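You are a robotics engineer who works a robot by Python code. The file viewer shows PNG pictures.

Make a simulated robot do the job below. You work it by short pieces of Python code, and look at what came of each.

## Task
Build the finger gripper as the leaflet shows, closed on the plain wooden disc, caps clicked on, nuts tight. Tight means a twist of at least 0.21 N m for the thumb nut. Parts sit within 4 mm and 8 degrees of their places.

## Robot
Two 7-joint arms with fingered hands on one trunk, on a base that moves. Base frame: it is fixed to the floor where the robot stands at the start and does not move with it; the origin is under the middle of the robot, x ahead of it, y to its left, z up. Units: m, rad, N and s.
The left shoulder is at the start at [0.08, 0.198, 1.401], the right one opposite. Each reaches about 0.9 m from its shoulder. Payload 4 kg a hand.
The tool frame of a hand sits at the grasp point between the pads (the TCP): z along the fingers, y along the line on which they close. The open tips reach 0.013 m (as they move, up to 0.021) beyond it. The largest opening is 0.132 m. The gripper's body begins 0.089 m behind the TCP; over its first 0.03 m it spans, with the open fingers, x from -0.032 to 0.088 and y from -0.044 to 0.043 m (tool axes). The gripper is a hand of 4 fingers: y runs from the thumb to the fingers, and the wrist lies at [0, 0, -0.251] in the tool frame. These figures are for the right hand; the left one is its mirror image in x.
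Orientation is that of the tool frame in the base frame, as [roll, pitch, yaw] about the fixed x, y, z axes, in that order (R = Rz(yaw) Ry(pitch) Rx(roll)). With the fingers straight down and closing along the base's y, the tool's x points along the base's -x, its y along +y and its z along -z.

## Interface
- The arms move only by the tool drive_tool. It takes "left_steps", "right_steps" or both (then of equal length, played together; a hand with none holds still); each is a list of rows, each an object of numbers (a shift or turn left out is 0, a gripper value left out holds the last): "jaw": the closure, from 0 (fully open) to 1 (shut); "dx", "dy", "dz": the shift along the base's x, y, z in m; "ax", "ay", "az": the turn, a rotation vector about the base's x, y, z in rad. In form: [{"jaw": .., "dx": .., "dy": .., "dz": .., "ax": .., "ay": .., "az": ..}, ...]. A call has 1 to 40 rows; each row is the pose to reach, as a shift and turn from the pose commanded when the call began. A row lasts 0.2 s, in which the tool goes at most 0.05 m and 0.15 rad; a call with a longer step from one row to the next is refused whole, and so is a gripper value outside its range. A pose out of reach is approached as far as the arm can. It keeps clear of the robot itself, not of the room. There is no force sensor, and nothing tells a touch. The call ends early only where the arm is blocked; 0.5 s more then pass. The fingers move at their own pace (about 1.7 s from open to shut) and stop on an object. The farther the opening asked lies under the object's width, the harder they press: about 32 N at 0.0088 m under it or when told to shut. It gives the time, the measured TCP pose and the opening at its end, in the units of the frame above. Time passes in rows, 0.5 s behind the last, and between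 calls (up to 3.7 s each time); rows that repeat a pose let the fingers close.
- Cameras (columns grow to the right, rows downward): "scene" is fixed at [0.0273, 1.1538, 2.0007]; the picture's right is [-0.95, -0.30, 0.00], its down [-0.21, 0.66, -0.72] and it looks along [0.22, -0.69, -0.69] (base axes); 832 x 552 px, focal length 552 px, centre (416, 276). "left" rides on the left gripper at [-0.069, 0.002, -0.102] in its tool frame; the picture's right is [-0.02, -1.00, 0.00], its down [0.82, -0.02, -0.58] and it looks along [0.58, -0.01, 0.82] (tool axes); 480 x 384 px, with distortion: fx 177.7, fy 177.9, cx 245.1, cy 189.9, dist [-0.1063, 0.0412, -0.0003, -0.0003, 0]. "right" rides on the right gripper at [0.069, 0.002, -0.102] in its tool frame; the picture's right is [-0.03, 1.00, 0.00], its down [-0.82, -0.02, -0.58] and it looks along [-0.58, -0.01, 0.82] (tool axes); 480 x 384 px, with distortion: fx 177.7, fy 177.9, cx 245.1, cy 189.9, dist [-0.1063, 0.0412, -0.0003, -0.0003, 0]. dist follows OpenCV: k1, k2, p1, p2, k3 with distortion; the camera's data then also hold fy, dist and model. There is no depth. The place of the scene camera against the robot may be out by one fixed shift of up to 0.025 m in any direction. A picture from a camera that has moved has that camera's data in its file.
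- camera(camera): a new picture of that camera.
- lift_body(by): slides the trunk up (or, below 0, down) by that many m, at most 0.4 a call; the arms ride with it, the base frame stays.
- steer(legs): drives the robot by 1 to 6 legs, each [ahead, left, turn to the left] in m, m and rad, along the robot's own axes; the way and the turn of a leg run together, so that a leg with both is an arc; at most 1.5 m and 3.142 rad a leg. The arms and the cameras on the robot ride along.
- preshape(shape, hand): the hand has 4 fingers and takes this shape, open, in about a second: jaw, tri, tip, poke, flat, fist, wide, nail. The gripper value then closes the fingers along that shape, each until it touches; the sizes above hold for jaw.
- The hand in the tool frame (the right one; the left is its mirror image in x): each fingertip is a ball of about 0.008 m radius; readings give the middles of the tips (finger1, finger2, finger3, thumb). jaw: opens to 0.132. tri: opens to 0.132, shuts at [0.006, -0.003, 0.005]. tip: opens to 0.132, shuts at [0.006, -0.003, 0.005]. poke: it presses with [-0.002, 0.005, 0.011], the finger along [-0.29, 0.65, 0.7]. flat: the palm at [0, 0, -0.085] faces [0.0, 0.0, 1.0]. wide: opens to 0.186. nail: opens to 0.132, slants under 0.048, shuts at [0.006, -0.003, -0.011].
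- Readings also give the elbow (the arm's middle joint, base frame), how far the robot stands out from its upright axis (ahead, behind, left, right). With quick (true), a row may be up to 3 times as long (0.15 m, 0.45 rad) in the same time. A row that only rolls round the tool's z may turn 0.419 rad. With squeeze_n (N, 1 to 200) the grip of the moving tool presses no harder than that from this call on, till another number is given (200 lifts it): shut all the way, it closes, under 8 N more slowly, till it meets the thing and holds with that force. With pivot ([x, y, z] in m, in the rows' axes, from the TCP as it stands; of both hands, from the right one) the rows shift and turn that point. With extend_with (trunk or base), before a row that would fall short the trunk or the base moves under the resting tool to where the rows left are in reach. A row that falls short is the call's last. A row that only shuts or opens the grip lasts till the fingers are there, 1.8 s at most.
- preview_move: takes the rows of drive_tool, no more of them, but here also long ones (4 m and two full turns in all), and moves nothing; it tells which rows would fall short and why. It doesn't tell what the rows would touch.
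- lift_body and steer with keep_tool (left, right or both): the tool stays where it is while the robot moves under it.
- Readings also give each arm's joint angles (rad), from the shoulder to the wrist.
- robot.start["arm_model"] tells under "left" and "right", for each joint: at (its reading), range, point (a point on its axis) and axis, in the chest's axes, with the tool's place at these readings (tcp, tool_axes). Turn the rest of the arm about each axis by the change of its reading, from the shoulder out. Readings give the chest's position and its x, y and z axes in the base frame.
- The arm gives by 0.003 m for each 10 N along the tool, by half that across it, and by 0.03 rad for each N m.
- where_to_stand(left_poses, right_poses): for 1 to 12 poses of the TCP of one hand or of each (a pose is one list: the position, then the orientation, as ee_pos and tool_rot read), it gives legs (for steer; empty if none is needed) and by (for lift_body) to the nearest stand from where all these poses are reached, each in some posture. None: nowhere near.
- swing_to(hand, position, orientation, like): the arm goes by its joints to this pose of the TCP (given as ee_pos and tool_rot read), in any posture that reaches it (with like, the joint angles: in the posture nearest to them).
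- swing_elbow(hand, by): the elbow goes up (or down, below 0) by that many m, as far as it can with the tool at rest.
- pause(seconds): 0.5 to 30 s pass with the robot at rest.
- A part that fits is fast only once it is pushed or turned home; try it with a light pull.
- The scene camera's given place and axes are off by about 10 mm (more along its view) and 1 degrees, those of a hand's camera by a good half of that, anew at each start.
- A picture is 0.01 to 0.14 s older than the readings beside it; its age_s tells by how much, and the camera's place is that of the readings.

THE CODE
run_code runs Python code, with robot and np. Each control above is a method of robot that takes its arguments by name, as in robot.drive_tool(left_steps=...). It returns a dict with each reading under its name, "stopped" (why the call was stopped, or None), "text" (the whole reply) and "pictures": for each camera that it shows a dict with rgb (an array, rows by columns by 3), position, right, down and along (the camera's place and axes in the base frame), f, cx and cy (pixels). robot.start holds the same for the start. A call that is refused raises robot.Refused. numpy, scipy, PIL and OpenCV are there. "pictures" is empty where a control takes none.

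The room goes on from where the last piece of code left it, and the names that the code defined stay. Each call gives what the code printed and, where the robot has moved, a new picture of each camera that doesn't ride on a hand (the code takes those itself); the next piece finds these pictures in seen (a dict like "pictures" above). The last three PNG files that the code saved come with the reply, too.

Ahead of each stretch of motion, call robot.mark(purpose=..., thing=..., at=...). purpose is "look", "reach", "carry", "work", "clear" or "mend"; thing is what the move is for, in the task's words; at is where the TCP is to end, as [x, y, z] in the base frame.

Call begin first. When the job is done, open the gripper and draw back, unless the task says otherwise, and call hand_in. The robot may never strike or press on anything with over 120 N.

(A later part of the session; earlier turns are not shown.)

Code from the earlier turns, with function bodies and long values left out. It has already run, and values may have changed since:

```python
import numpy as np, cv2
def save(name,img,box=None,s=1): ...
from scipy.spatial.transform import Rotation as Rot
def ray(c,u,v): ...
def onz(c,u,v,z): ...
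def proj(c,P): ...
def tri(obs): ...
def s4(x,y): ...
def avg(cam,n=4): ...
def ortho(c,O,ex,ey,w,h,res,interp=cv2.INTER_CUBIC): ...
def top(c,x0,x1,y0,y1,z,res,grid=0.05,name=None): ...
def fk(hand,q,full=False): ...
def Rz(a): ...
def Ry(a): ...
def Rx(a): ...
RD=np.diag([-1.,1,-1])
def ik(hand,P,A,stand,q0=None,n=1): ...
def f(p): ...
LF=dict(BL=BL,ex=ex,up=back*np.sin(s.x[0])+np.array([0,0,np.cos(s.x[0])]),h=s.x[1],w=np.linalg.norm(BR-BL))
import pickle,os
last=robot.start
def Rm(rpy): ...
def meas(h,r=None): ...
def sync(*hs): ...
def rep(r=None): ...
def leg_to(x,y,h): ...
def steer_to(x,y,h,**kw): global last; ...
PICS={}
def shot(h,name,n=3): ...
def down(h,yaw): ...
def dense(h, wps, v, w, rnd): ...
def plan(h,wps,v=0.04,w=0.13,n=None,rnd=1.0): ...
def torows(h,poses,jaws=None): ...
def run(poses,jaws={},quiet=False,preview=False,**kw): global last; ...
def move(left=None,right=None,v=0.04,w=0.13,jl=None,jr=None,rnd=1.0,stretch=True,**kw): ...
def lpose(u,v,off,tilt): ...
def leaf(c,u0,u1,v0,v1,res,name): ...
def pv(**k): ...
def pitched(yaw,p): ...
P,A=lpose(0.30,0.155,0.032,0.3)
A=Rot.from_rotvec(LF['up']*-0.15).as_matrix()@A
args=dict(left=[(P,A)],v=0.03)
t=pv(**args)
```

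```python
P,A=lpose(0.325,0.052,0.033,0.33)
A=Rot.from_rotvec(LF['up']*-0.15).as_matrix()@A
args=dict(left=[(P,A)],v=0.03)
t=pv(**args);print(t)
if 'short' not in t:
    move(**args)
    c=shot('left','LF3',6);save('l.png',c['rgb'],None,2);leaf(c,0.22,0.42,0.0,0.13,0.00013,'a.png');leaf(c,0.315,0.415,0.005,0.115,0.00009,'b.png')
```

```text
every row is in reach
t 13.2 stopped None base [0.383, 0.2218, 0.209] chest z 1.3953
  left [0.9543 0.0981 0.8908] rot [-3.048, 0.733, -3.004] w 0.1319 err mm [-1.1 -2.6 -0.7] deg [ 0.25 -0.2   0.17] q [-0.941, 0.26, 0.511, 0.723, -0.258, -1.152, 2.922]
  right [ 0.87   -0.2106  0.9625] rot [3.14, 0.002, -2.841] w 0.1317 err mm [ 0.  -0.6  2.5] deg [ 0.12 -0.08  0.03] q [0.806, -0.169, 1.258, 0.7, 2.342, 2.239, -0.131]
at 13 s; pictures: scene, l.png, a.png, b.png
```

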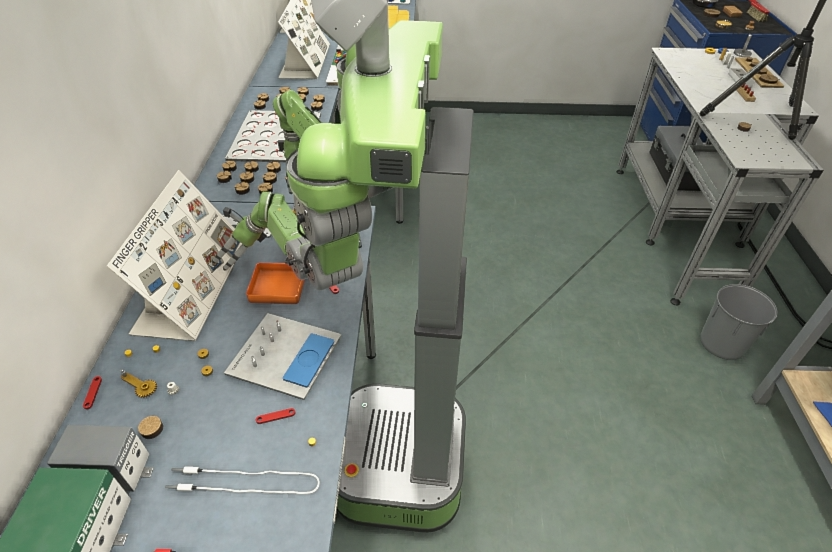

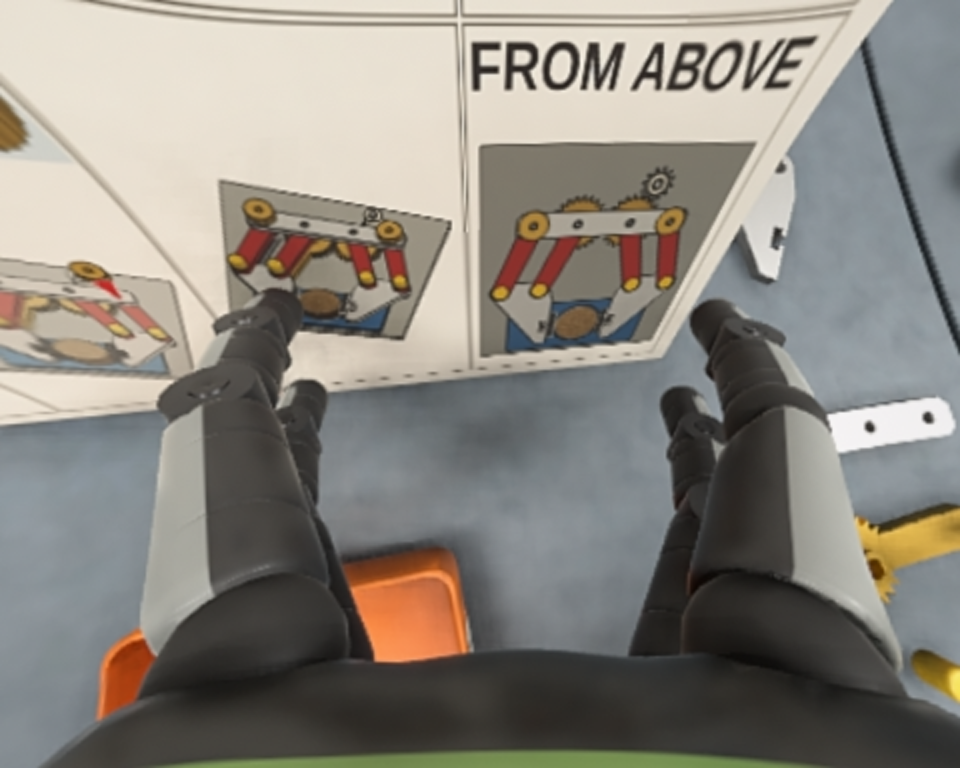

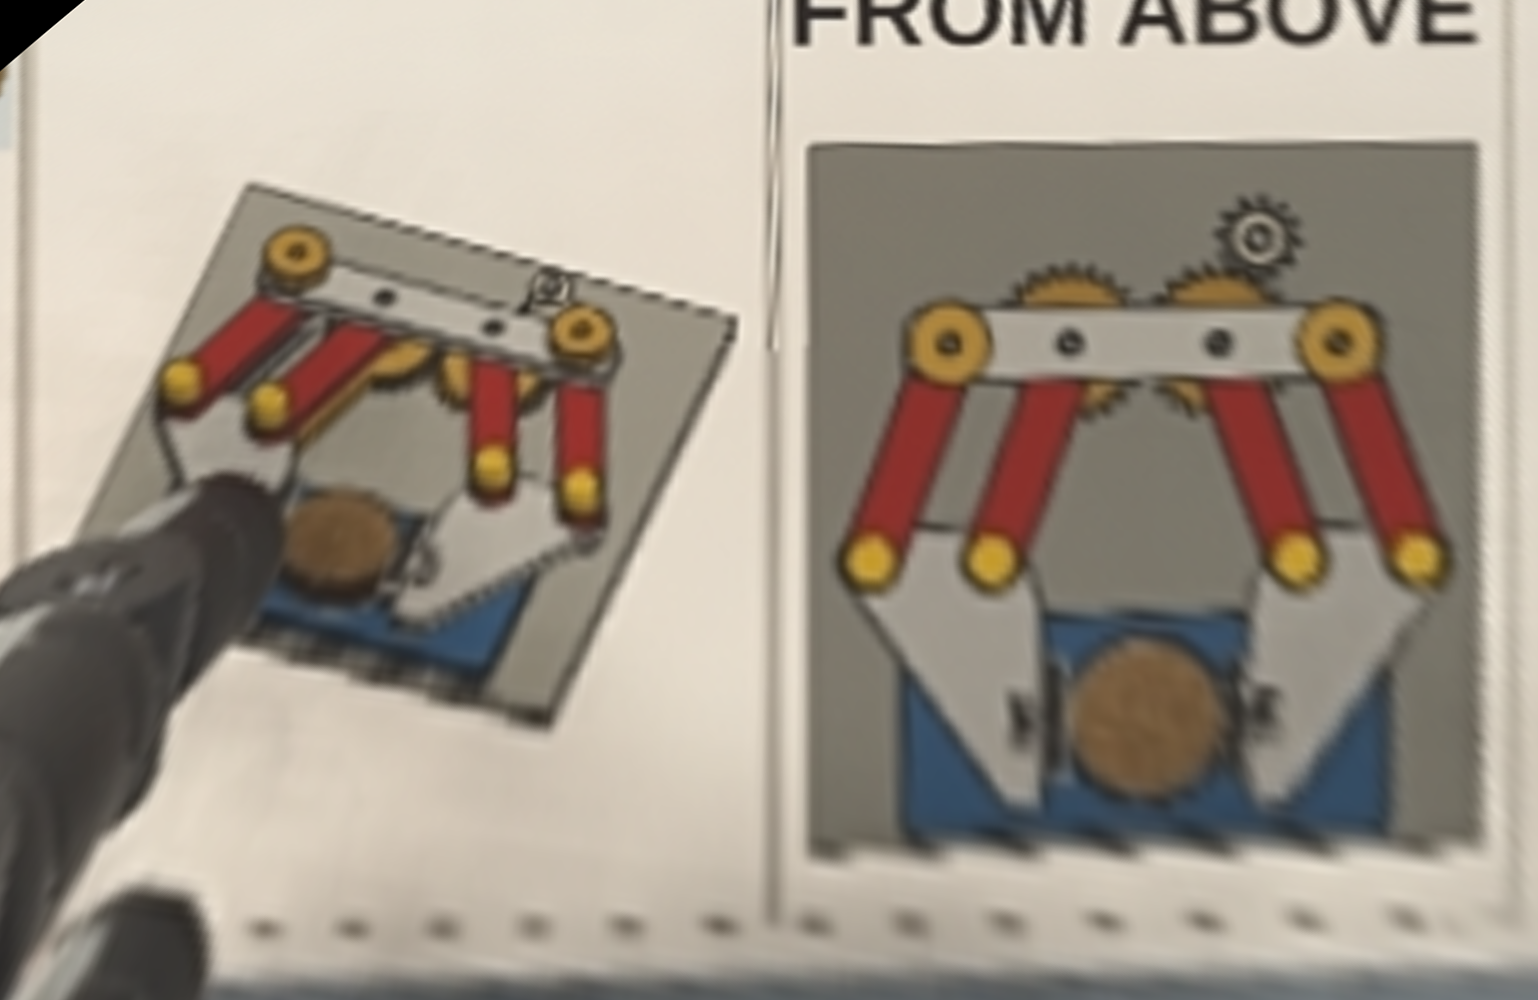

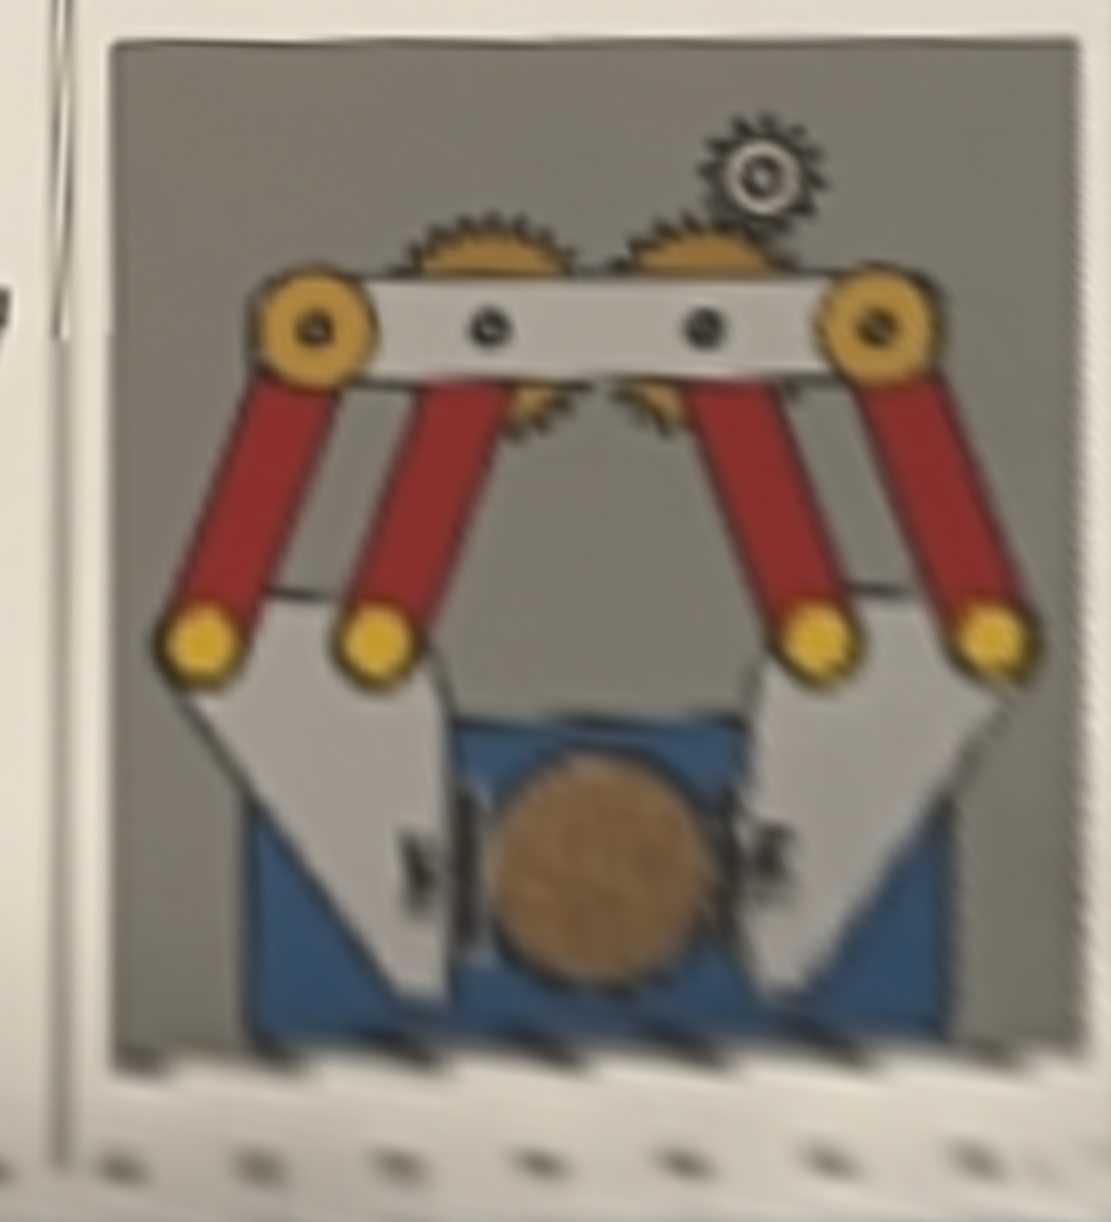

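```python
import time
print(os.cpu_count())
P,A=lpose(0.11,0.062,0.035,0.3)
args=dict(left=[(P,A)],v=0.04)
t=pv(**args);print(t)
if 'short' not in t:
    move(**args)
    c=shot('left','LF4',6);save('l.png',c['rgb'],None,2);leaf(c,0.01,0.22,0.0,0.14,0.00014,'a.png')
```

```text
2
every row is in reach
t 15.2 stopped None base [0.3829, 0.2218, 0.209] chest z 1.3952
  left [0.9153 0.3115 0.9008] rot [3.137, 0.757, -2.943] w 0.1319 err mm [ 0.2 -0.5 -0.4] deg [ 0.19  0.01 -0.08] q [-0.646, -0.333, 0.777, 1.194, -0.159, -1.229, 2.672]
  right [ 0.8701 -0.2107  0.9624] rot [3.14, 0.0, -2.841] w 0.1317 err mm [ 0.1 -0.7  2.4] deg [0.09 0.03 0.03] q [0.806, -0.162, 1.255, 0.696, 2.344, 2.238, -0.131]
at 15 s; pictures: scene, l.png, a.png
```

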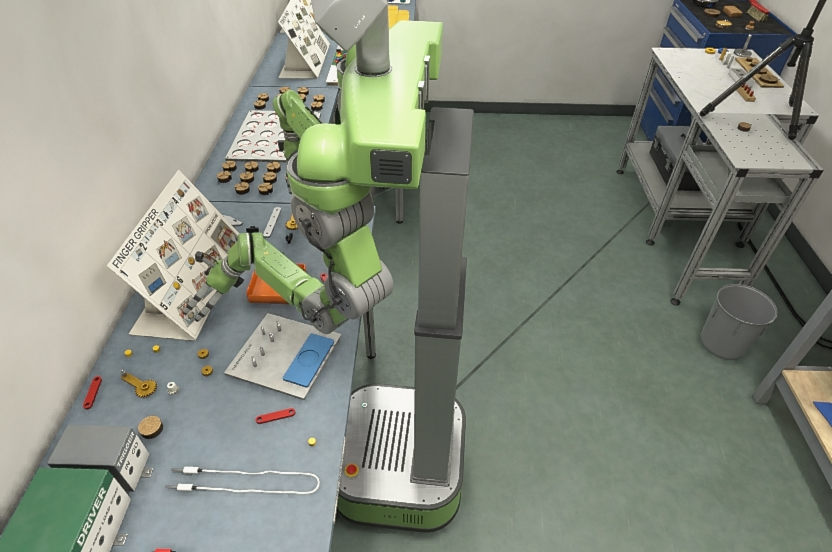

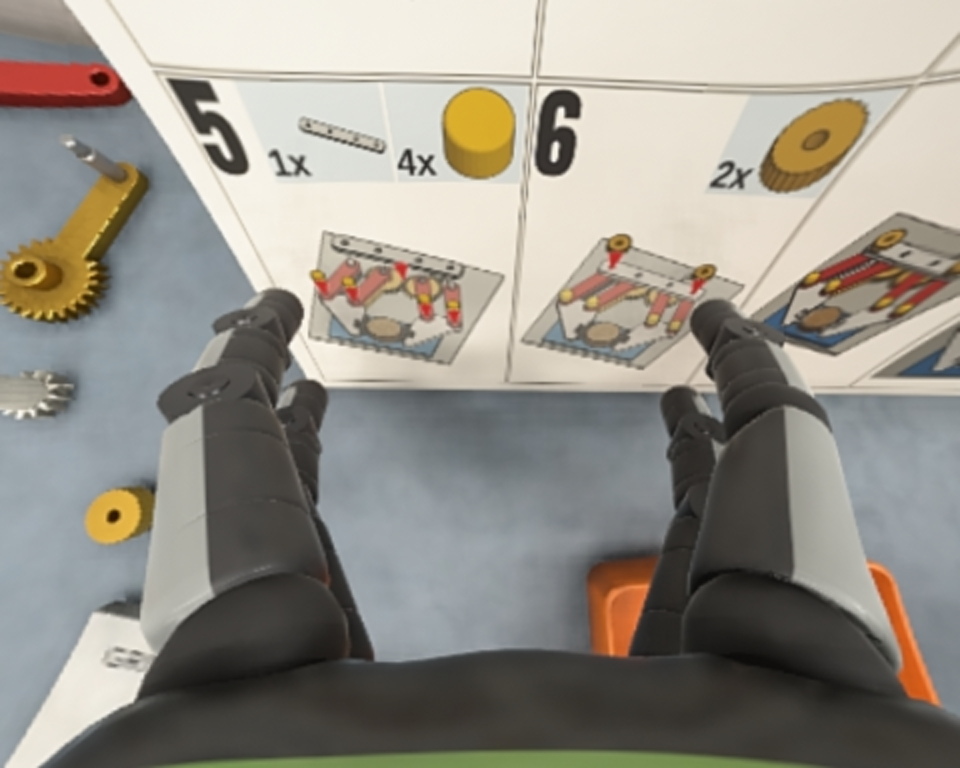

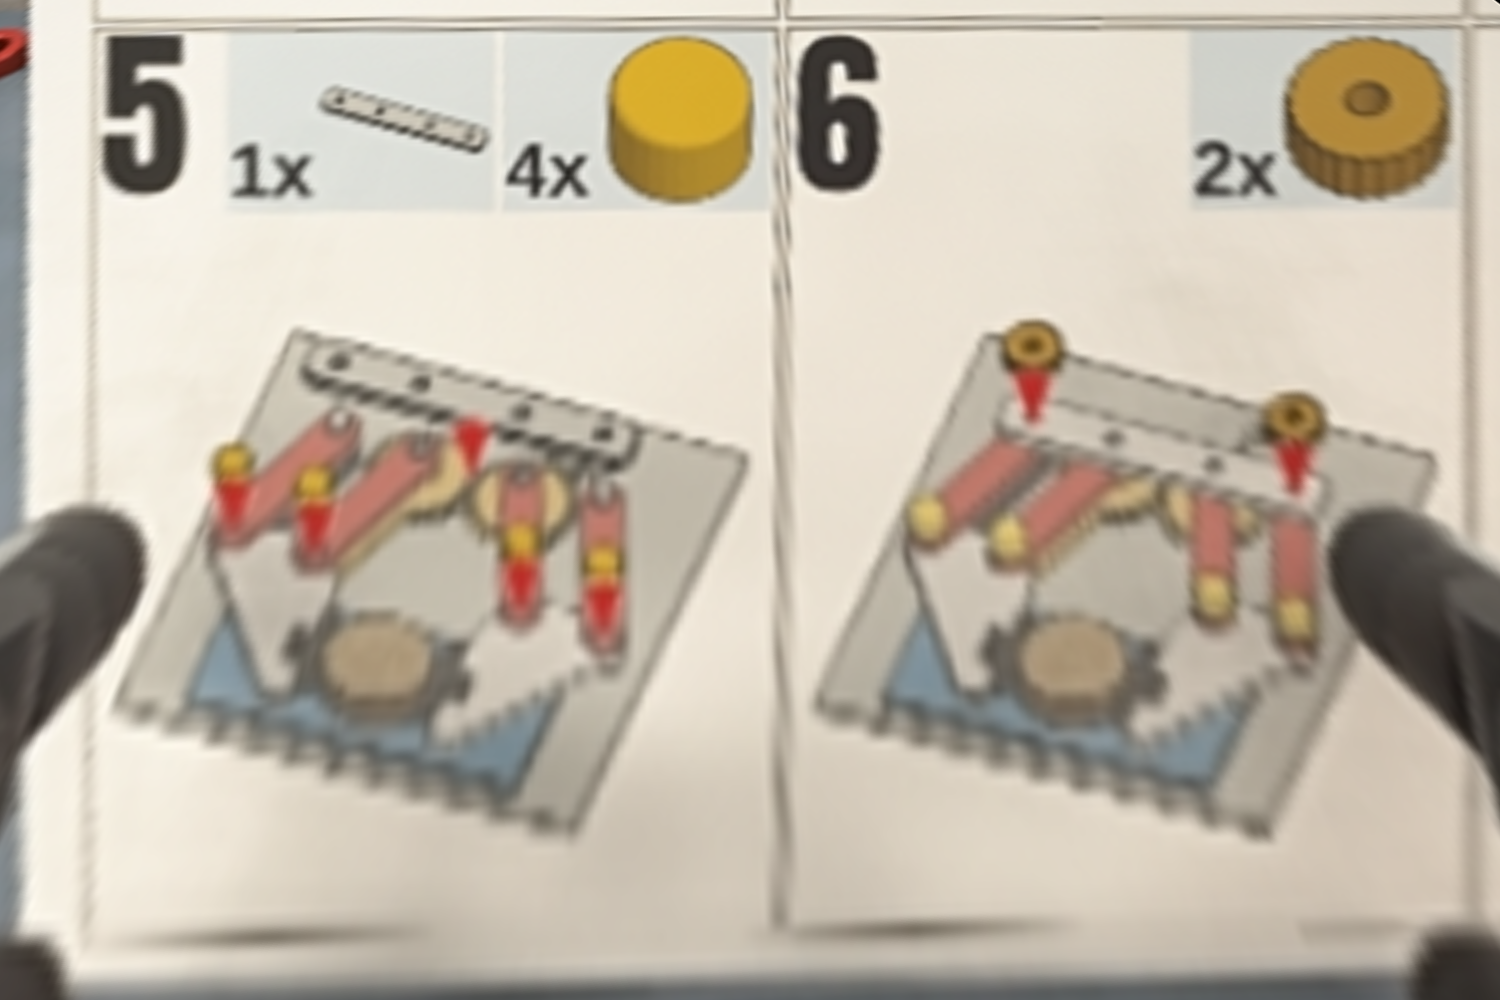

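```python
d2r=np.radians
def jw(w): return float(np.clip(1-w/0.132,0,1))
robot.mark(purpose='reach',thing='gear arms',at=[0.975,0.58,0.84])
args=dict(left=[([0.86,0.41,0.95],pitched(d2r(-5),0.35)),([0.87,0.55,0.93],down('left',d2r(-80)))],right=[([0.885,-0.175,0.90],down('right',d2r(-68)))],jl=jw(0.07),jr=jw(0.034))
t=pv(**args);print(t)
if 'short' not in t:
    move(**args)
    print(last['left_fingertips'],last['right_fingertips'])
    c=shot('left','L5');save('l.png',c['rgb'],None,3)
    c=shot('right','R5');save('r.png',c['rgb'],None,3)
```

```text
every row is in reach
t 18.8 stopped None base [0.383, 0.2218, 0.209] chest z 1.3957
  left [0.8685 0.5492 0.9311] rot [3.138, 0.002, 1.747] w 0.0698 err mm [-1.5 -0.8  1.1] deg [-0.08 -0.22  0.1 ] q [0.063, 0.009, 0.871, 0.922, 0.813, -2.251, 0.719]
  right [ 0.8852 -0.1756  0.9013] rot [-3.139, 0.001, 1.956] w 0.0332 err mm [ 0.2 -0.6  1.3] deg [-0.11  0.12  0.07] q [0.724, -0.073, 0.857, 0.969, 2.377, 2.182, 1.473]
[[-0.0182, 0.0432, 0.0042], [0.0176, 0.043, 0.0058], [0.0173, -0.0435, 0.0047], [-0.0168, -0.0435, 0.0056]] [[0.0176, 0.0237, 0.0046], [-0.0176, 0.0238, 0.0044], [-0.0187, -0.0252, 0.0045], [0.0178, -0.0247, 0.0057]]
at 19 s; pictures: scene, l.png, r.png
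```

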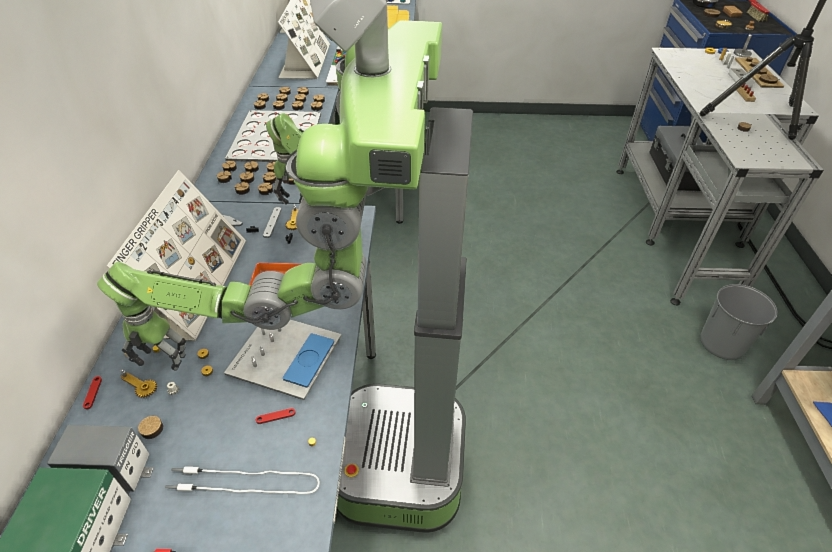

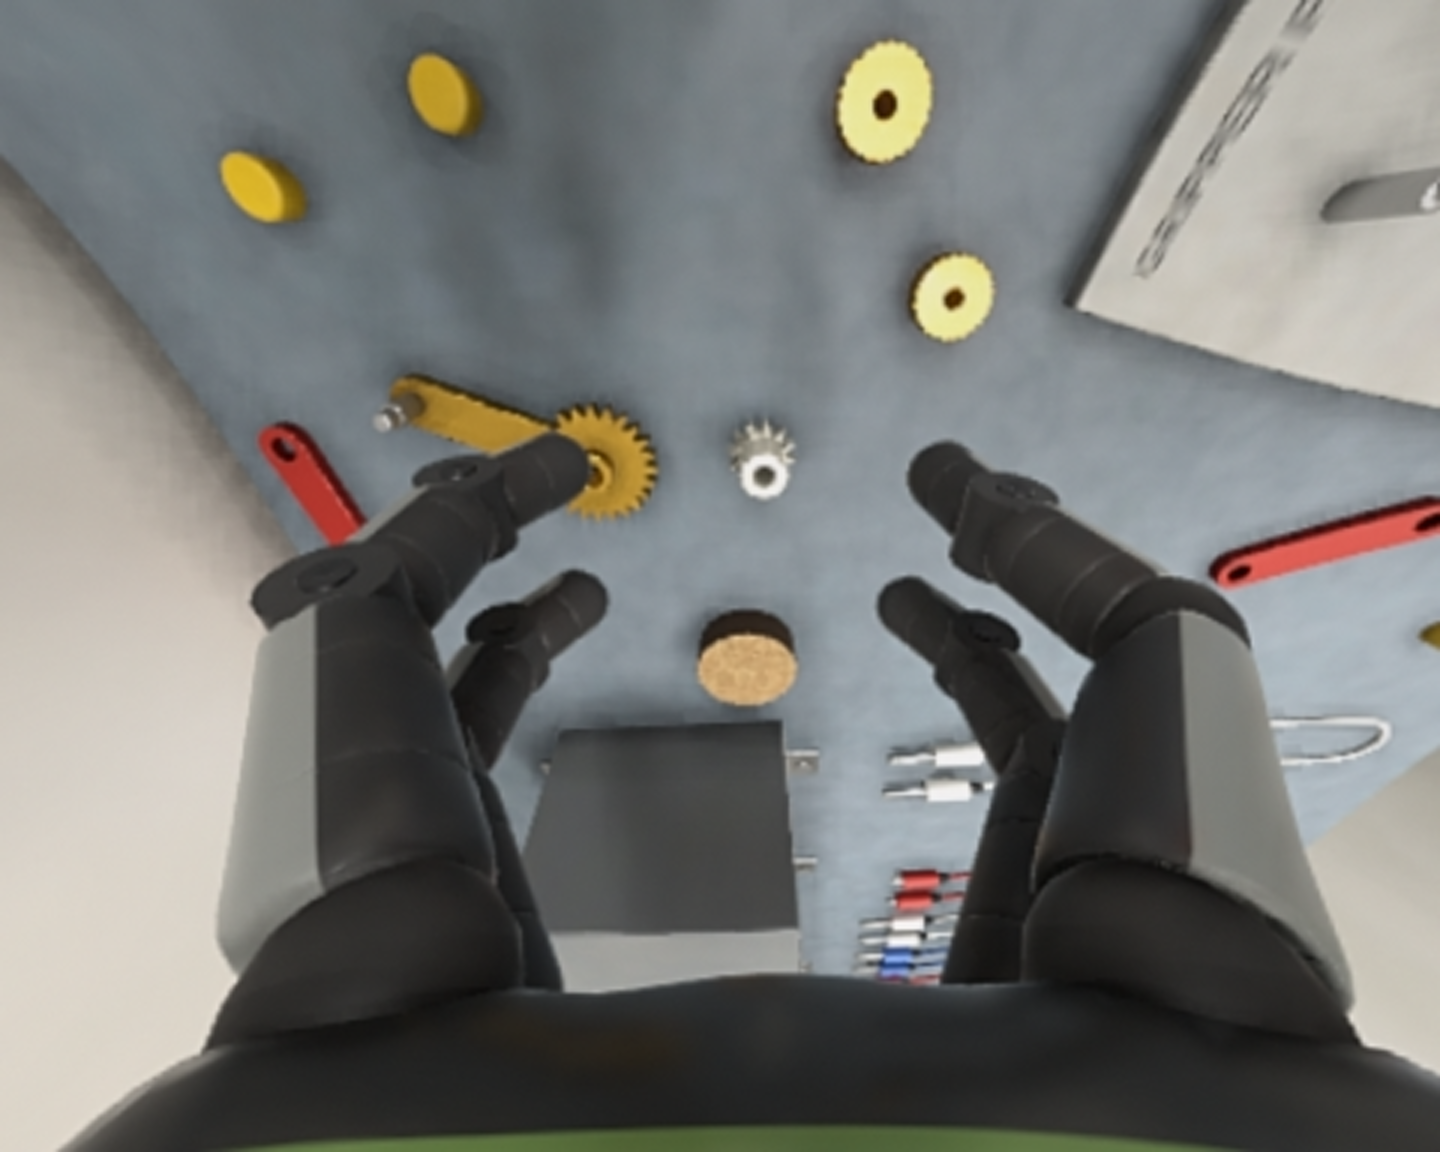

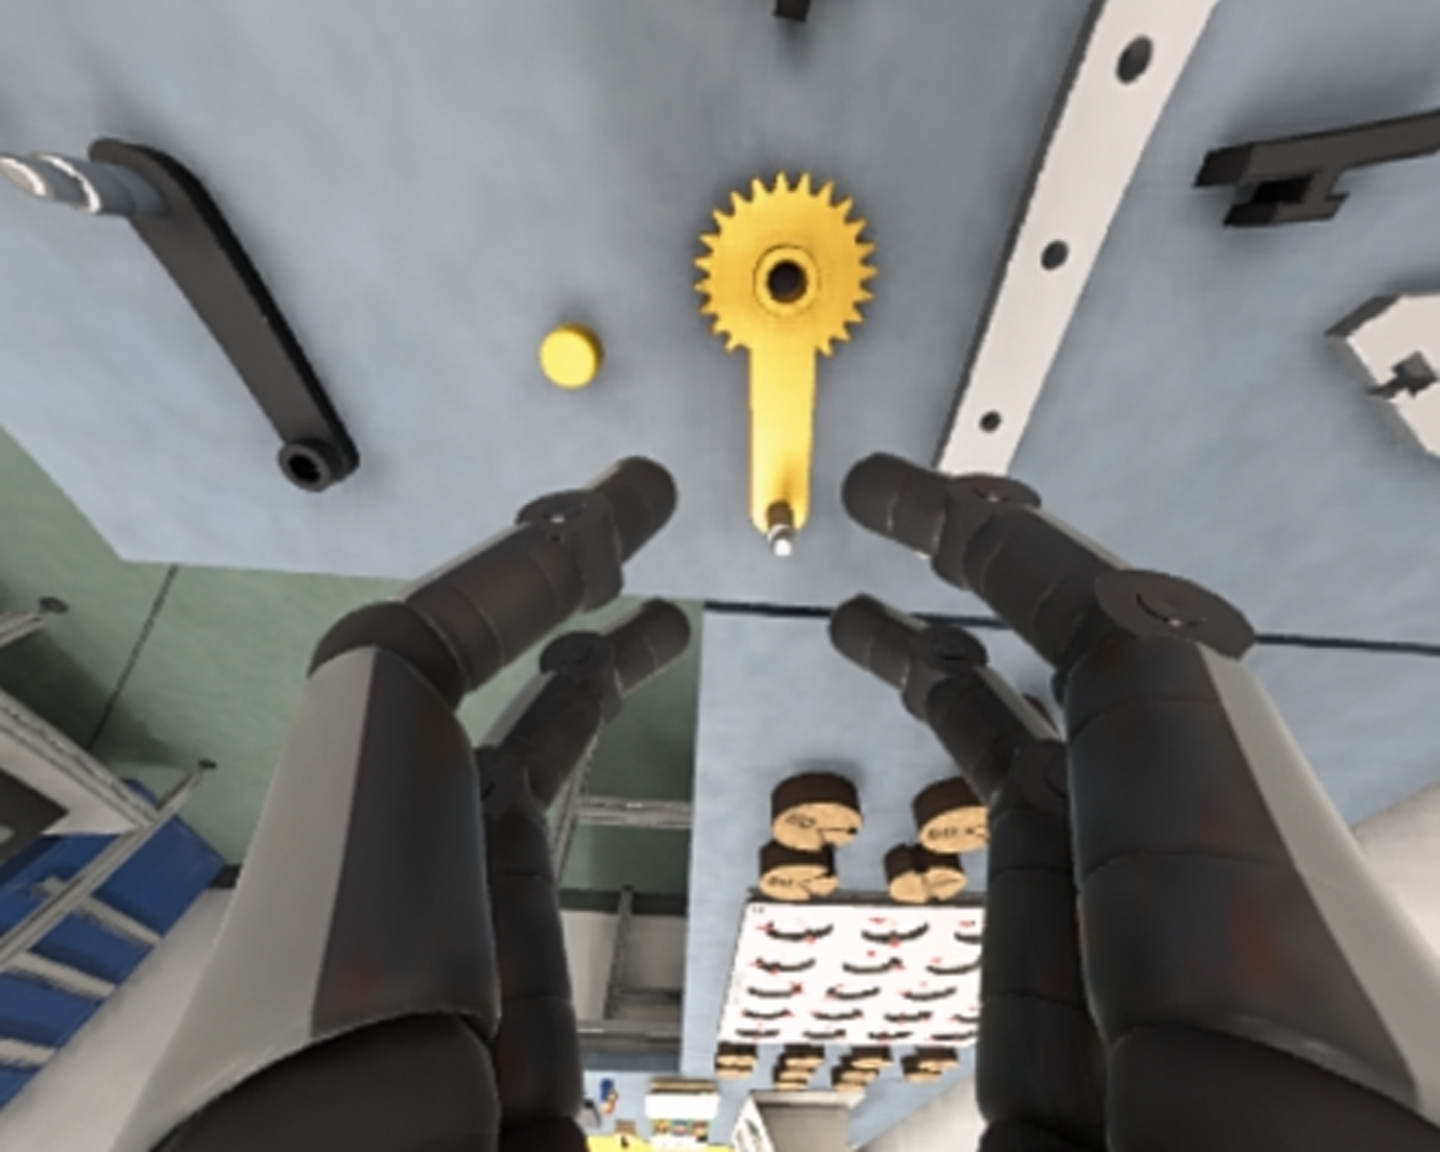

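```python
def lift(by,keep='both'):
    global last
    last=robot.lift_body(by=by,keep_tool=keep) if keep else robot.lift_body(by=by)
    if not keep: sync()
    rep()
lift(-0.07)
args=dict(left=[([0.93,0.575,0.915],down('left',d2r(-140))),([0.962,0.583,0.895],down('left',d2r(-191)))],jl=jw(0.034))
t=pv(**args);print(t)
if 'short' not in t:
    move(**args)
    c=shot('left','L6');save('l.png',c['rgb'],None,3)
    c=shot('right','R6')
```

```text
t 21.6 stopped None base [0.383, 0.2218, 0.209] chest z 1.3536
  left [0.8693 0.5496 0.9314] rot [3.139, -0.001, 1.751] w 0.0698 err mm [-0.7 -0.4  1.4] deg [ 0.08 -0.14  0.32] q [0.061, 0.038, 0.873, 1.016, 0.972, -2.48, 0.881]
  right [ 0.8849 -0.1756  0.9018] rot [-3.141, 0.001, 1.958] w 0.0332 err mm [-0.1 -0.6  1.8] deg [-0.07  0.01  0.19] q [0.724, -0.089, 0.942, 1.002, 2.264, 2.354, 1.36]
every row is in reach
t 25.4 stopped None base [0.383, 0.2218, 0.209] chest z 1.3546
  left [0.9607 0.5825 0.8944] rot [3.137, 0.007, -0.185] w 0.0337 err mm [-1.3 -0.5 -0.6] deg [-0.18  0.44  0.4 ] q [0.075, 0.644, 0.232, 0.843, 0.738, -2.136, -1.299]
  right [ 0.8849 -0.1755  0.9017] rot [-3.141, 0.001, 1.958] w 0.0332 err mm [-0.1 -0.5  1.7] deg [-0.07  0.01  0.19] q [0.724, -0.093, 0.944, 1.004, 2.264, 2.354, 1.358]
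at 25 s; pictures: scene, l.png
```

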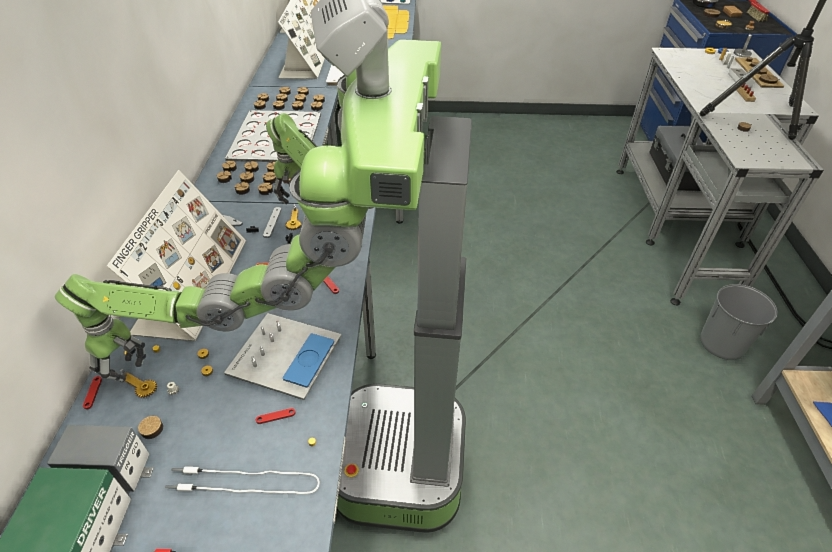

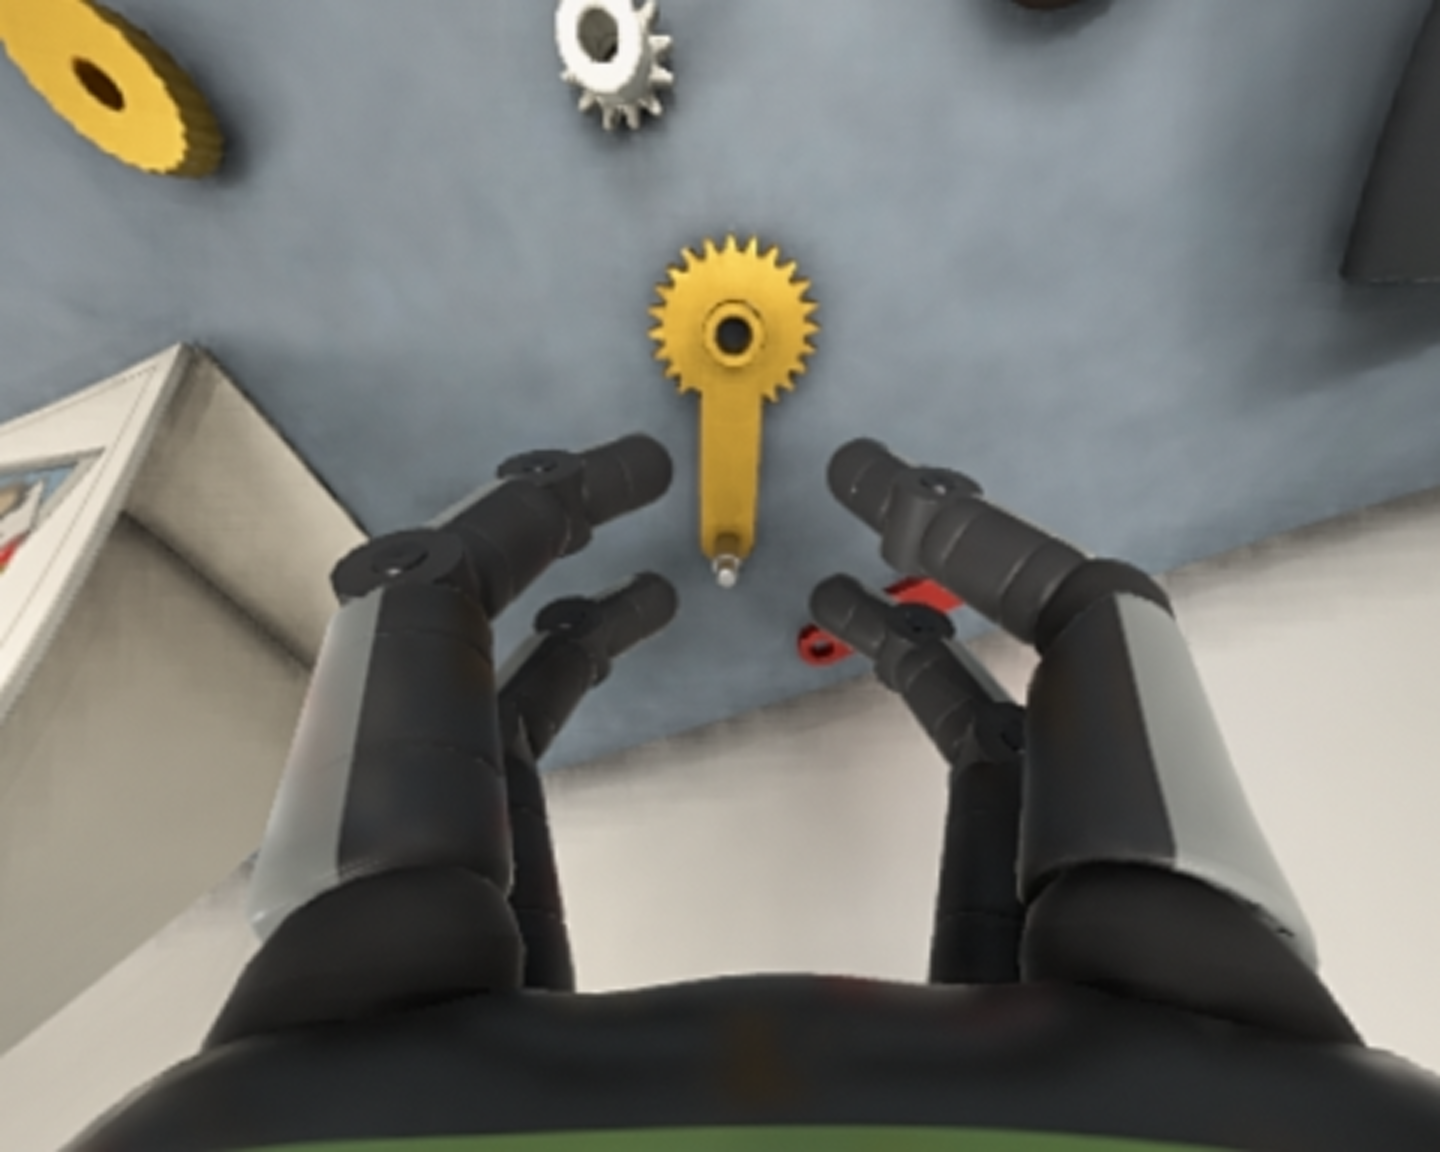

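```python
lib=r'''
import numpy as np, cv2, pickle
from scipy.spatial.transform import Rotation as Rot
from scipy.optimize import least_squares
from PIL import Image
def rv(v): return cv2.Rodrigues(np.array(v,float))[0]
HE={}
for h in('left','right'):
    cs=[c for c in PICS.values() if c.get('hand')==h]
    HE[h]=(np.mean([c['A'].T@(c['position']-c['P']) for c in cs],0),Rot.from_matrix([c['A'].T@np.c_[c['right'],c['down'],c['along']] for c in cs]).mean().as_matrix())
SIX=('x','y','z','rx','ry','rz')
def six(p,n): return np.array([p.get(n+'.'+k,0.) for k in SIX])
def toolpose(name,p=None):
    p=PAR if p is None else p; c=PICS[name]; e=six(p,name)
    return c['P']+e[:3],rv(e[3:])@c['A']
def cam(name,p=None):
    p=PAR if p is None else p; c=PICS[name]; o=dict(c)
    if 'hand' in c:
        h=c['hand'];P,A=toolpose(name,p);e=six(p,h)
        o['position']=P+A@(HE[h][0]+e[:3]);R=A@rv(e[3:])@HE[h][1]
        o['f']=c['f']*(1+p.get(h+'.f',0));o['fy']=c['fy']*(1+p.get(h+'.f',0));o['cx']=c['cx']+p.get(h+'.cx',0);o['cy']=c['cy']+p.get(h+'.cy',0)
        o['dist']=c['dist']+np.array([p.get(h+'.k1',0),p.get(h+'.k2',0),0,0,0])
    else:
        e=six(p,'scene');o['position']=c['position']+e[:3];R=rv(e[3:])@np.c_[c['right'],c['down'],c['along']]
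    o['right'],o['down'],o['along']=R.T
    return o
'''
open('lib1.py','w').write(lib);PAR={};exec(lib);print(HE)
clicks={
'L5':(3,dict(cap2=(441,93),cap1=(253,187),nut1=(885,103),nut2=(954,298),pin=(763,475),gAt=(384,419),rA1=(286,445),disc=(747,668),pFL=(1078,304),rB1=(1238,572),rB2=(1432,521))),
'L6':(3,dict(nut1=(98,83),pin=(597,32),gAh=(733,334),gAt=(726,577),rA1=(821,646))),
'L3':(2,dict(nut1=(785,119),nut2=(695,170),pin=(630,35),rB1=(507,388),rB2=(535,456),cap3=(459,506),pFL=(676,239),pFR=(908,313),pNL=(571,472))),
'LF4':(2,dict(nut1=(113,516),gAh=(24,270),gAt=(69,141),rA1=(100,79))),
'LF1':(2,dict(nut1=(103,583),pin=(25,491),gAh=(80,402),rA1=(75,283),b1=(894,566))),
'L1':(2,dict(rB1=(659,220),rB2=(669,314),cap3=(569,382))),
'LF3':(2,dict(b2=(869,426),b3=(929,417))),
'R1':(3,dict(rC1=(406,294),rC2=(346,387),rD1=(226,372),rD2=(117,398),rB2=(1151,316),rB1=(1150,433),pNR=(701,165),pNL=(1104,271),pFL=(937,602),pFR=(646,551),nut1=(853,676),nut2=(922,647),b4=(144,661),b3=(186,661),gBh=(155,600),cap1=(849,802),cap2=(834,766),pin=(982,712))),
'R3':(3,dict(rD1=(219,78),rD2=(52,108),rC2=(402,120),pFR=(776,373),nut1=(997,557),b4=(126,555),b3=(179,553),b2=(240,550),b1=(290,548),gBh=(138,461),cap1=(960,733),cap2=(953,686))),
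'R4':(3,dict(cap4=(888,310),gBh=(929,460),gBt=(761,487),b4=(758,580),b3=(832,582),b2=(922,585),b1=(993,587))),
'R5':(3,dict(cap4=(569,357),gBh=(786,281),gBt=(782,547),b2=(1134,58),b3=(1054,254),b4=(990,421)))}
OB=[(n,k,(np.array(uv)+.5)/s-.5) for n,(s,d) in clicks.items() for k,uv in d.items()]
for k,uv in dict(cap2=(384,751),cap1=(273,768),nut1=(571,771),nut2=(587,840),pin=(446,900),disc=(361,1060),pFL=(657,850),pFR=(833,613),pNR=(1126,696),pNL=(976,953),rB1=(796,1037),rB2=(929,1006),cap3=(1008,1123),cap4=(1011,235),gAh=(340,903),gBh=(932,252),rC1=(1103,520),rC2=(1053,463),rA1=(151,876)).items(): OB.append(('S0',k,np.array(s4(*uv))))
pts=sorted({o[1] for o in OB});X0={}
for k in pts:
    ob=[(PICS[n],*uv) for n,kk,uv in OB if kk==k]; X0[k]=tri(ob)[0] if len(ob)>1 else onz(*ob[0],0.83)
names=[h+'.'+k for h in('left','right','scene') for k in SIX]+[n+'.'+k for n in clicks for k in SIX]
sig=np.array([.006]*3+[.012]*3+[.006]*3+[.012]*3+[.02]*3+[.02]*3+([.0004]*3+[.0012]*3)*len(clicks))
def f(x):
    p=dict(zip(names,x));X=dict(zip(pts,x[len(names):].reshape(-1,3)));C={n:cam(n,p) for n in list(clicks)+['S0']}
    return np.r_[np.concatenate([(proj(C[n],X[k])-uv)/0.35 for n,k,uv in OB]),x[:len(names)]/sig]
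s=least_squares(f,np.r_[np.zeros(len(names)),np.concatenate([X0[k] for k in pts])],loss='soft_l1',x_scale=1e-3)
PAR=dict(zip(names,s.x));X=dict(zip(pts,s.x[len(names):].reshape(-1,3)))
sd=np.sqrt(np.diag(np.linalg.inv(s.jac.T@s.jac)))
for i,h in enumerate(('left','right','scene')):print(h,six(PAR,h),sd[6*i:6*i+6])
for k in pts:print(k,X[k])
r=s.fun[:2*len(OB)].reshape(-1,2)*.35;print(np.sqrt((r**2).mean()),[(o[0],o[1],np.round(e,1)) for o,e in zip(OB,r) if np.abs(e).max()>0.7])
for h,n in(('left','L6'),('right','R5')):
    c=cam(n);P,A=toolpose(n);print(h,proj(c,P+c['tips']@A.T)*3+1)
```

```text
{'left': (array([-0.0685,  0.0023, -0.1025]), array([[-0.0257,  0.8164,  0.5769],
       [-0.9997, -0.0211, -0.0147],
       [ 0.0002, -0.5771,  0.8167]])), 'right': (array([ 0.0692,  0.0018, -0.1018]), array([[-0.025 , -0.8163, -0.577 ],
       [ 0.9997, -0.02  , -0.015 ],
       [ 0.0007, -0.5772,  0.8166]]))}
left [ 0.0089  0.0021 -0.0089  0.0032 -0.0405  0.0108] [0.0015 0.0007 0.0015 0.0024 0.0067 0.0022]
right [-0.0126  0.0056 -0.0089  0.034   0.0127 -0.0007] [0.002  0.0023 0.0021 0.005  0.0055 0.0021]
scene [ 0.0164  0.0317 -0.0463 -0.0445 -0.0037 -0.0007] [0.0066 0.0056 0.0079 0.0048 0.0056 0.0024]
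b1 [ 0.9369 -0.0512  0.8555]
b2 [ 0.9292 -0.0726  0.8762]
b3 [ 0.9364 -0.1036  0.8753]
b4 [ 0.9444 -0.1422  0.8766]
cap1 [1.0376 0.5059 0.842 ]
cap2 [0.9753 0.4714 0.8441]
cap3 [0.4698 0.5929 0.8339]
cap4 [ 0.8329 -0.1706  0.8574]
disc [0.8417 0.6745 0.844 ]
gAh [0.9252 0.5841 0.8427]
gAt [0.9978 0.5692 0.8589]
gBh [ 0.8854 -0.1313  0.8529]
gBt [ 0.9052 -0.1908  0.8879]
nut1 [0.8474 0.4504 0.8489]
nut2 [0.807  0.4947 0.8466]
pFL [0.7619 0.4874 0.8442]
pFR [0.7583 0.2705 0.843 ]
pNL [0.5369 0.4952 0.841 ]
pNR [0.5333 0.2755 0.8447]
pin [0.858  0.5666 0.8568]
rA1 [1.0542 0.5989 0.839 ]
rB1 [0.6131 0.5777 0.8359]
rB2 [0.5504 0.5363 0.8366]
rC1 [0.6197 0.1172 0.8427]
rC2 [0.6767 0.0773 0.8538]
rD1 [0.6793 0.0056 0.8584]
rD2 [ 0.7077 -0.0618  0.8623]
6.1851922471399785 [('L5', 'rA1', array([0.1, 1.9])), ('L6', 'pin', array([0.3, 1.8])), ('L6', 'rA1', array([-0. ,  1.5])), ('L3', 'rB2', array([-0.8, -0. ])), ('L3', 'pFR', array([ 2.1, -0.5])), ('L3', 'pNL', array([-0.2,  2.8])), ('LF4', 'nut1', array([ 40.6, -28.9])), ('LF4', 'rA1', array([-0.2,  3.2])), ('LF1', 'nut1', array([ 35.3, -21.9])), ('LF1', 'pin', array([-6.3,  0.5])), ('LF1', 'rA1', array([37.9, -3.9])), ('L1', 'rB2', array([ 0.8, -0. ])), ('L1', 'cap3', array([ 0.9, -0.2])), ('R1', 'rD1', array([-0.8, -0. ])), ('R1', 'pFL', array([-0.3, -1. ])), ('R1', 'pFR', array([ 0.4, -2.6])), ('R1', 'b4', array([0.1, 0.9])), ('R1', 'b3', array([1.5, 0.7])), ('R1', 'gBh', array([-0.5, -1.7])), ('R3', 'pFR', array([ 0. , -1.5])), ('R3', 'nut1', array([ 2.2, -0. ])), ('R3', 'b4', array([ 0.1, -0.9])), ('R3', 'b3', array([ 1.8, -0.7])), ('R3', 'b2', array([-4.6,  0.2])), ('R3', 'b1', array([-2.2,  0.4])), ('R3', 'cap1', array([0. , 0.9])), ('R4', 'cap4', array([-7.9,  0.1])), ('R4', 'gBh', array([-10.5,  -1.9])), ('R4', 'gBt', array([-0.2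,  1.4])), ('R4', 'b4', array([25.2, -0.1])), ('R4', 'b3', array([27.3,  0.8])), ('R4', 'b2', array([18.8,  1.4])), ('R5', 'gBh', array([ 2.2, -0.6])), ('S0', 'pin', array([-0.5, -1.1])), ('S0', 'pFR', array([-0.1,  1.5])), ('S0', 'rB2', array([-0.8,  0.1])), ('S0', 'cap3', array([-0. ,  0.7])), ('S0', 'cap4', array([-0.7, -0.2])), ('S0', 'rC2', array([ 0.2, -1.1]))]
left [[644.448  444.7419]
 [653.0026 575.7664]
 [840.848  580.0989]
 [860.7768 445.6787]]
right [[832.3645 419.5457]
 [822.8051 554.2282]
 [633.849  557.8237]
 [616.5123 419.8941]]
at 25 s; pictures: none, as the robot has not moved
```

```python
ren={('LF4','nut1'):'nut2',('LF1','nut1'):'nut2',('LF3','b2'):'b3',('LF3','b3'):'b4',('LF1','b1'):'b2',('LF1','rA1'):'rA2'}
OB=[(n,ren.get((n,k),k),uv) for n,k,uv in OB];OB=[o for o in OB if o[1]!='rA2']
pts=sorted({o[1] for o in OB});X0={}
for k in pts:
    ob=[(PICS[n],*uv) for n,kk,uv in OB if kk==k]; X0[k],e=tri(ob)
    if np.abs(e).max()>4:print(k,X0[k],[n for n,kk,uv in OB if kk==k],e)
s=least_squares(f,np.r_[np.zeros(len(names)),np.concatenate([X0[k] for k in pts])],loss='soft_l1',x_scale=1e-3)
PAR=dict(zip(names,s.x));X=dict(zip(pts,s.x[len(names):].reshape(-1,3)))
sd=np.sqrt(np.diag(np.linalg.inv(s.jac.T@s.jac)))
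for i,h in enumerate(('left','right','scene')):print(h,six(PAR,h),sd[6*i:6*i+6])
print({k:X[k] for k in pts})
r=s.fun[:2*len(OB)].reshape(-1,2)*.35;print(np.sqrt((r**2).mean()),[(o[0],o[1],np.round(e,1)) for o,e in zip(OB,r) if np.abs(e).max()>0.7])
for h,n in(('left','L6'),('right','R5')):
    c=cam(n);P,A=toolpose(n);print(h,proj(c,P+c['tips']@A.T)*3+1)
```

```text
b2 [ 0.9371 -0.0723  0.8438] ['LF1', 'R3', 'R4', 'R5'] [array([-2.7,  4.2]), array([2.4, 2.4]), array([9.3, 3. ]), array([-20.1,  38.1])]
b3 [ 0.9458 -0.1161  0.8432] ['LF3', 'R1', 'R3', 'R4', 'R5'] [array([-2.9,  6.8]), array([2.4, 2. ]), array([3.1, 1.5]), array([12. ,  2.1]), array([-18.2,  32.7])]
b4 [ 0.9579 -0.1585  0.8384] ['LF3', 'R1', 'R3', 'R4', 'R5'] [array([-4.3,  4.1]), array([2.7, 1.8]), array([3.8, 1.3]), array([8.4, 1.1]), array([-13.1,  19.6])]
cap1 [1.033  0.5106 0.8381] ['L5', 'R1', 'R3', 'S0'] [array([-0.6,  7. ]), array([-0.2, -0.6]), array([-0.8, -0.1]), array([ 1.1, -1. ])]
cap2 [0.9716 0.4757 0.8396] ['L5', 'R1', 'R3', 'S0'] [array([-1.8,  7.3]), array([ 0.1, -0.3]), array([-0.6, -0.6]), array([ 1. , -1.5])]
cap4 [ 0.8214 -0.1632  0.8315] ['R4', 'R5', 'S0'] [array([-3.6, -0.3]), array([-3.7, -5. ]), array([-1. , -0.4])]
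gBh [ 0.8744 -0.1198  0.8371] ['R1', 'R3', 'R4', 'R5', 'S0'] [array([ 0.4, -0.1]), array([1.3, 0. ]), array([-3. , -0.4]), array([-5.3, -6.1]), array([-1.3, -1.3])]
nut1 [0.8453 0.4529 0.8398] ['L5', 'L6', 'L3', 'R1', 'R3', 'S0'] [array([-2.8,  7.3]), array([-6.7, -4.7]), array([-1.7,  0.2]), array([-0.4, -0.6]), array([-0.9,  0. ]), array([ 0. , -1.6])]
pFL [0.7593 0.4895 0.8371] ['L5', 'L3', 'R1', 'S0'] [array([-2.7,  6.1]), array([-1.8,  0.9]), array([-2., -1.]), array([-0.3, -2. ])]
pin [0.8556 0.5694 0.8487] ['L5', 'L6', 'L3', 'LF1', 'R1', 'S0'] [array([-2.3,  3.2]), array([0. , 0.4]), array([-2.6,  0.2]), array([-4.8,  0.5]), array([-2. , -2.3]), array([ 0.4, -2. ])]
rB2 [0.5443 0.5358 0.8296] ['L5', 'L3', 'L1', 'R1', 'S0'] [array([-3.5,  2.8]), array([-2.5,  0.4]), array([-1.4,  1.2]), array([-4.6, -0.8]), array([-0.7, -2.7])]
left [ 0.0011  0.0036 -0.0037  0.0086 -0.001   0.0049] [0.0007 0.0007 0.0015 0.0021 0.0029 0.0022]
right [-0.0132 -0.0032  0.001   0.0064  0.0165 -0.0058] [0.0022 0.0012 0.0019 0.0031 0.0053 0.002 ]
scene [ 0.0172  0.0011 -0.0255 -0.0195  0.0035  0.0051] [0.0057 0.0052 0.007  0.0045 0.0047 0.0022]
{'b1': array([ 0.9397, -0.0476,  0.8325]), 'b2': array([ 0.9352, -0.069 ,  0.8485]), 'b3': array([ 0.9404, -0.1061,  0.8539]), 'b4': array([ 0.9521, -0.1494,  0.8485]), 'cap1': array([1.0367, 0.5065, 0.8359]), 'cap2': array([0.975 , 0.4717, 0.8371]), 'cap3': array([0.4664, 0.5921, 0.8361]), 'cap4': array([ 0.8303, -0.1711,  0.8512]), 'disc': array([0.8401, 0.6754, 0.8436]), 'gAh': array([0.9236, 0.5841, 0.8401]), 'gAt': array([0.9972, 0.5692, 0.8539]), 'gBh': array([ 0.8888, -0.1331,  0.8289]), 'gBt': array([ 0.9009, -0.1953,  0.8763]), 'nut1': array([0.8476, 0.4489, 0.8389]), 'nut2': array([0.8061, 0.4936, 0.8392]), 'pFL': array([0.7611, 0.4861, 0.8382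]), 'pFR': array([0.7568, 0.2702, 0.8398]), 'pNL': array([0.535 , 0.493 , 0.8375]), 'pNR': array([0.5324, 0.2739, 0.8369]), 'pin': array([0.8568, 0.5667, 0.851 ]), 'rA1': array([1.0564, 0.5999, 0.8312]), 'rB1': array([0.6105, 0.5766, 0.8338]), 'rB2': array([0.5473, 0.534 , 0.8343]), 'rC1': array([0.6181, 0.1191, 0.8337]), 'rC2': array([0.6776, 0.0748, 0.8357]), 'rD1': array([0.6806, 0.0018, 0.8377]), 'rD2': array([ 0.7098, -0.0668,  0.8392])}
2.8355732816512913 [('L5', 'rB1', array([-0.8,  0. ])), ('L3', 'nut1', array([-1. , -0.1])), ('L3', 'pNL', array([-0.2,  0.7])), ('LF3', 'b3', array([-0. ,  2.9])), ('R1', 'rD1', array([-0.8, -0. ])), ('R1', 'rB2', array([ 0.4, -1.2])), ('R1', 'b4', array([0.1, 1.3])), ('R1', 'b3', array([0.6, 2. ])), ('R1', 'gBh', array([-0.4, -1.1])), ('R1', 'cap1', array([-0.4,  1.2])), ('R1', 'cap2', array([-0.1,  0.9])), ('R3', 'pFR', array([ 0.2, -1.6])), ('R3', 'nut1', array([ 0.4, -0.8])), ('R3', 'b4', array([-0.1, -0.7])), ('R3', 'cap1', array([-0.3,  1.1])), ('R4', 'cap4', array([-3.4,  0.1])), ('R4', 'gBh', array([-12.7,  -1.2])), ('R4', 'b4', array([19.3, -0.6])), ('R4', 'b3', array([25.2,  1.4])), ('R4', 'b2', array([17.4,  1.2])), ('R5', 'gBh', array([ 8.3, -0.6])), ('R5', 'b3', array([-0.1,  1.3])), ('R5', 'b4', array([0.2, 0.8])), ('S0', 'disc', array([-1., -0.])), ('S0', 'cap4', array([-0.1, -3.4])), ('S0', 'gBh', array([-0.2,  0.8]))]
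left [[645.9549 464.1303]
 [654.346  590.2381]
 [841.7193 594.7625]
 [864.1064 465.3452]]
right [[865.5761 434.1852]
 [849.7915 575.3719]
 [647.6508 581.1685]
 [631.7242 434.7945]]
at 25 s; pictures: none, as the robot has not moved
```

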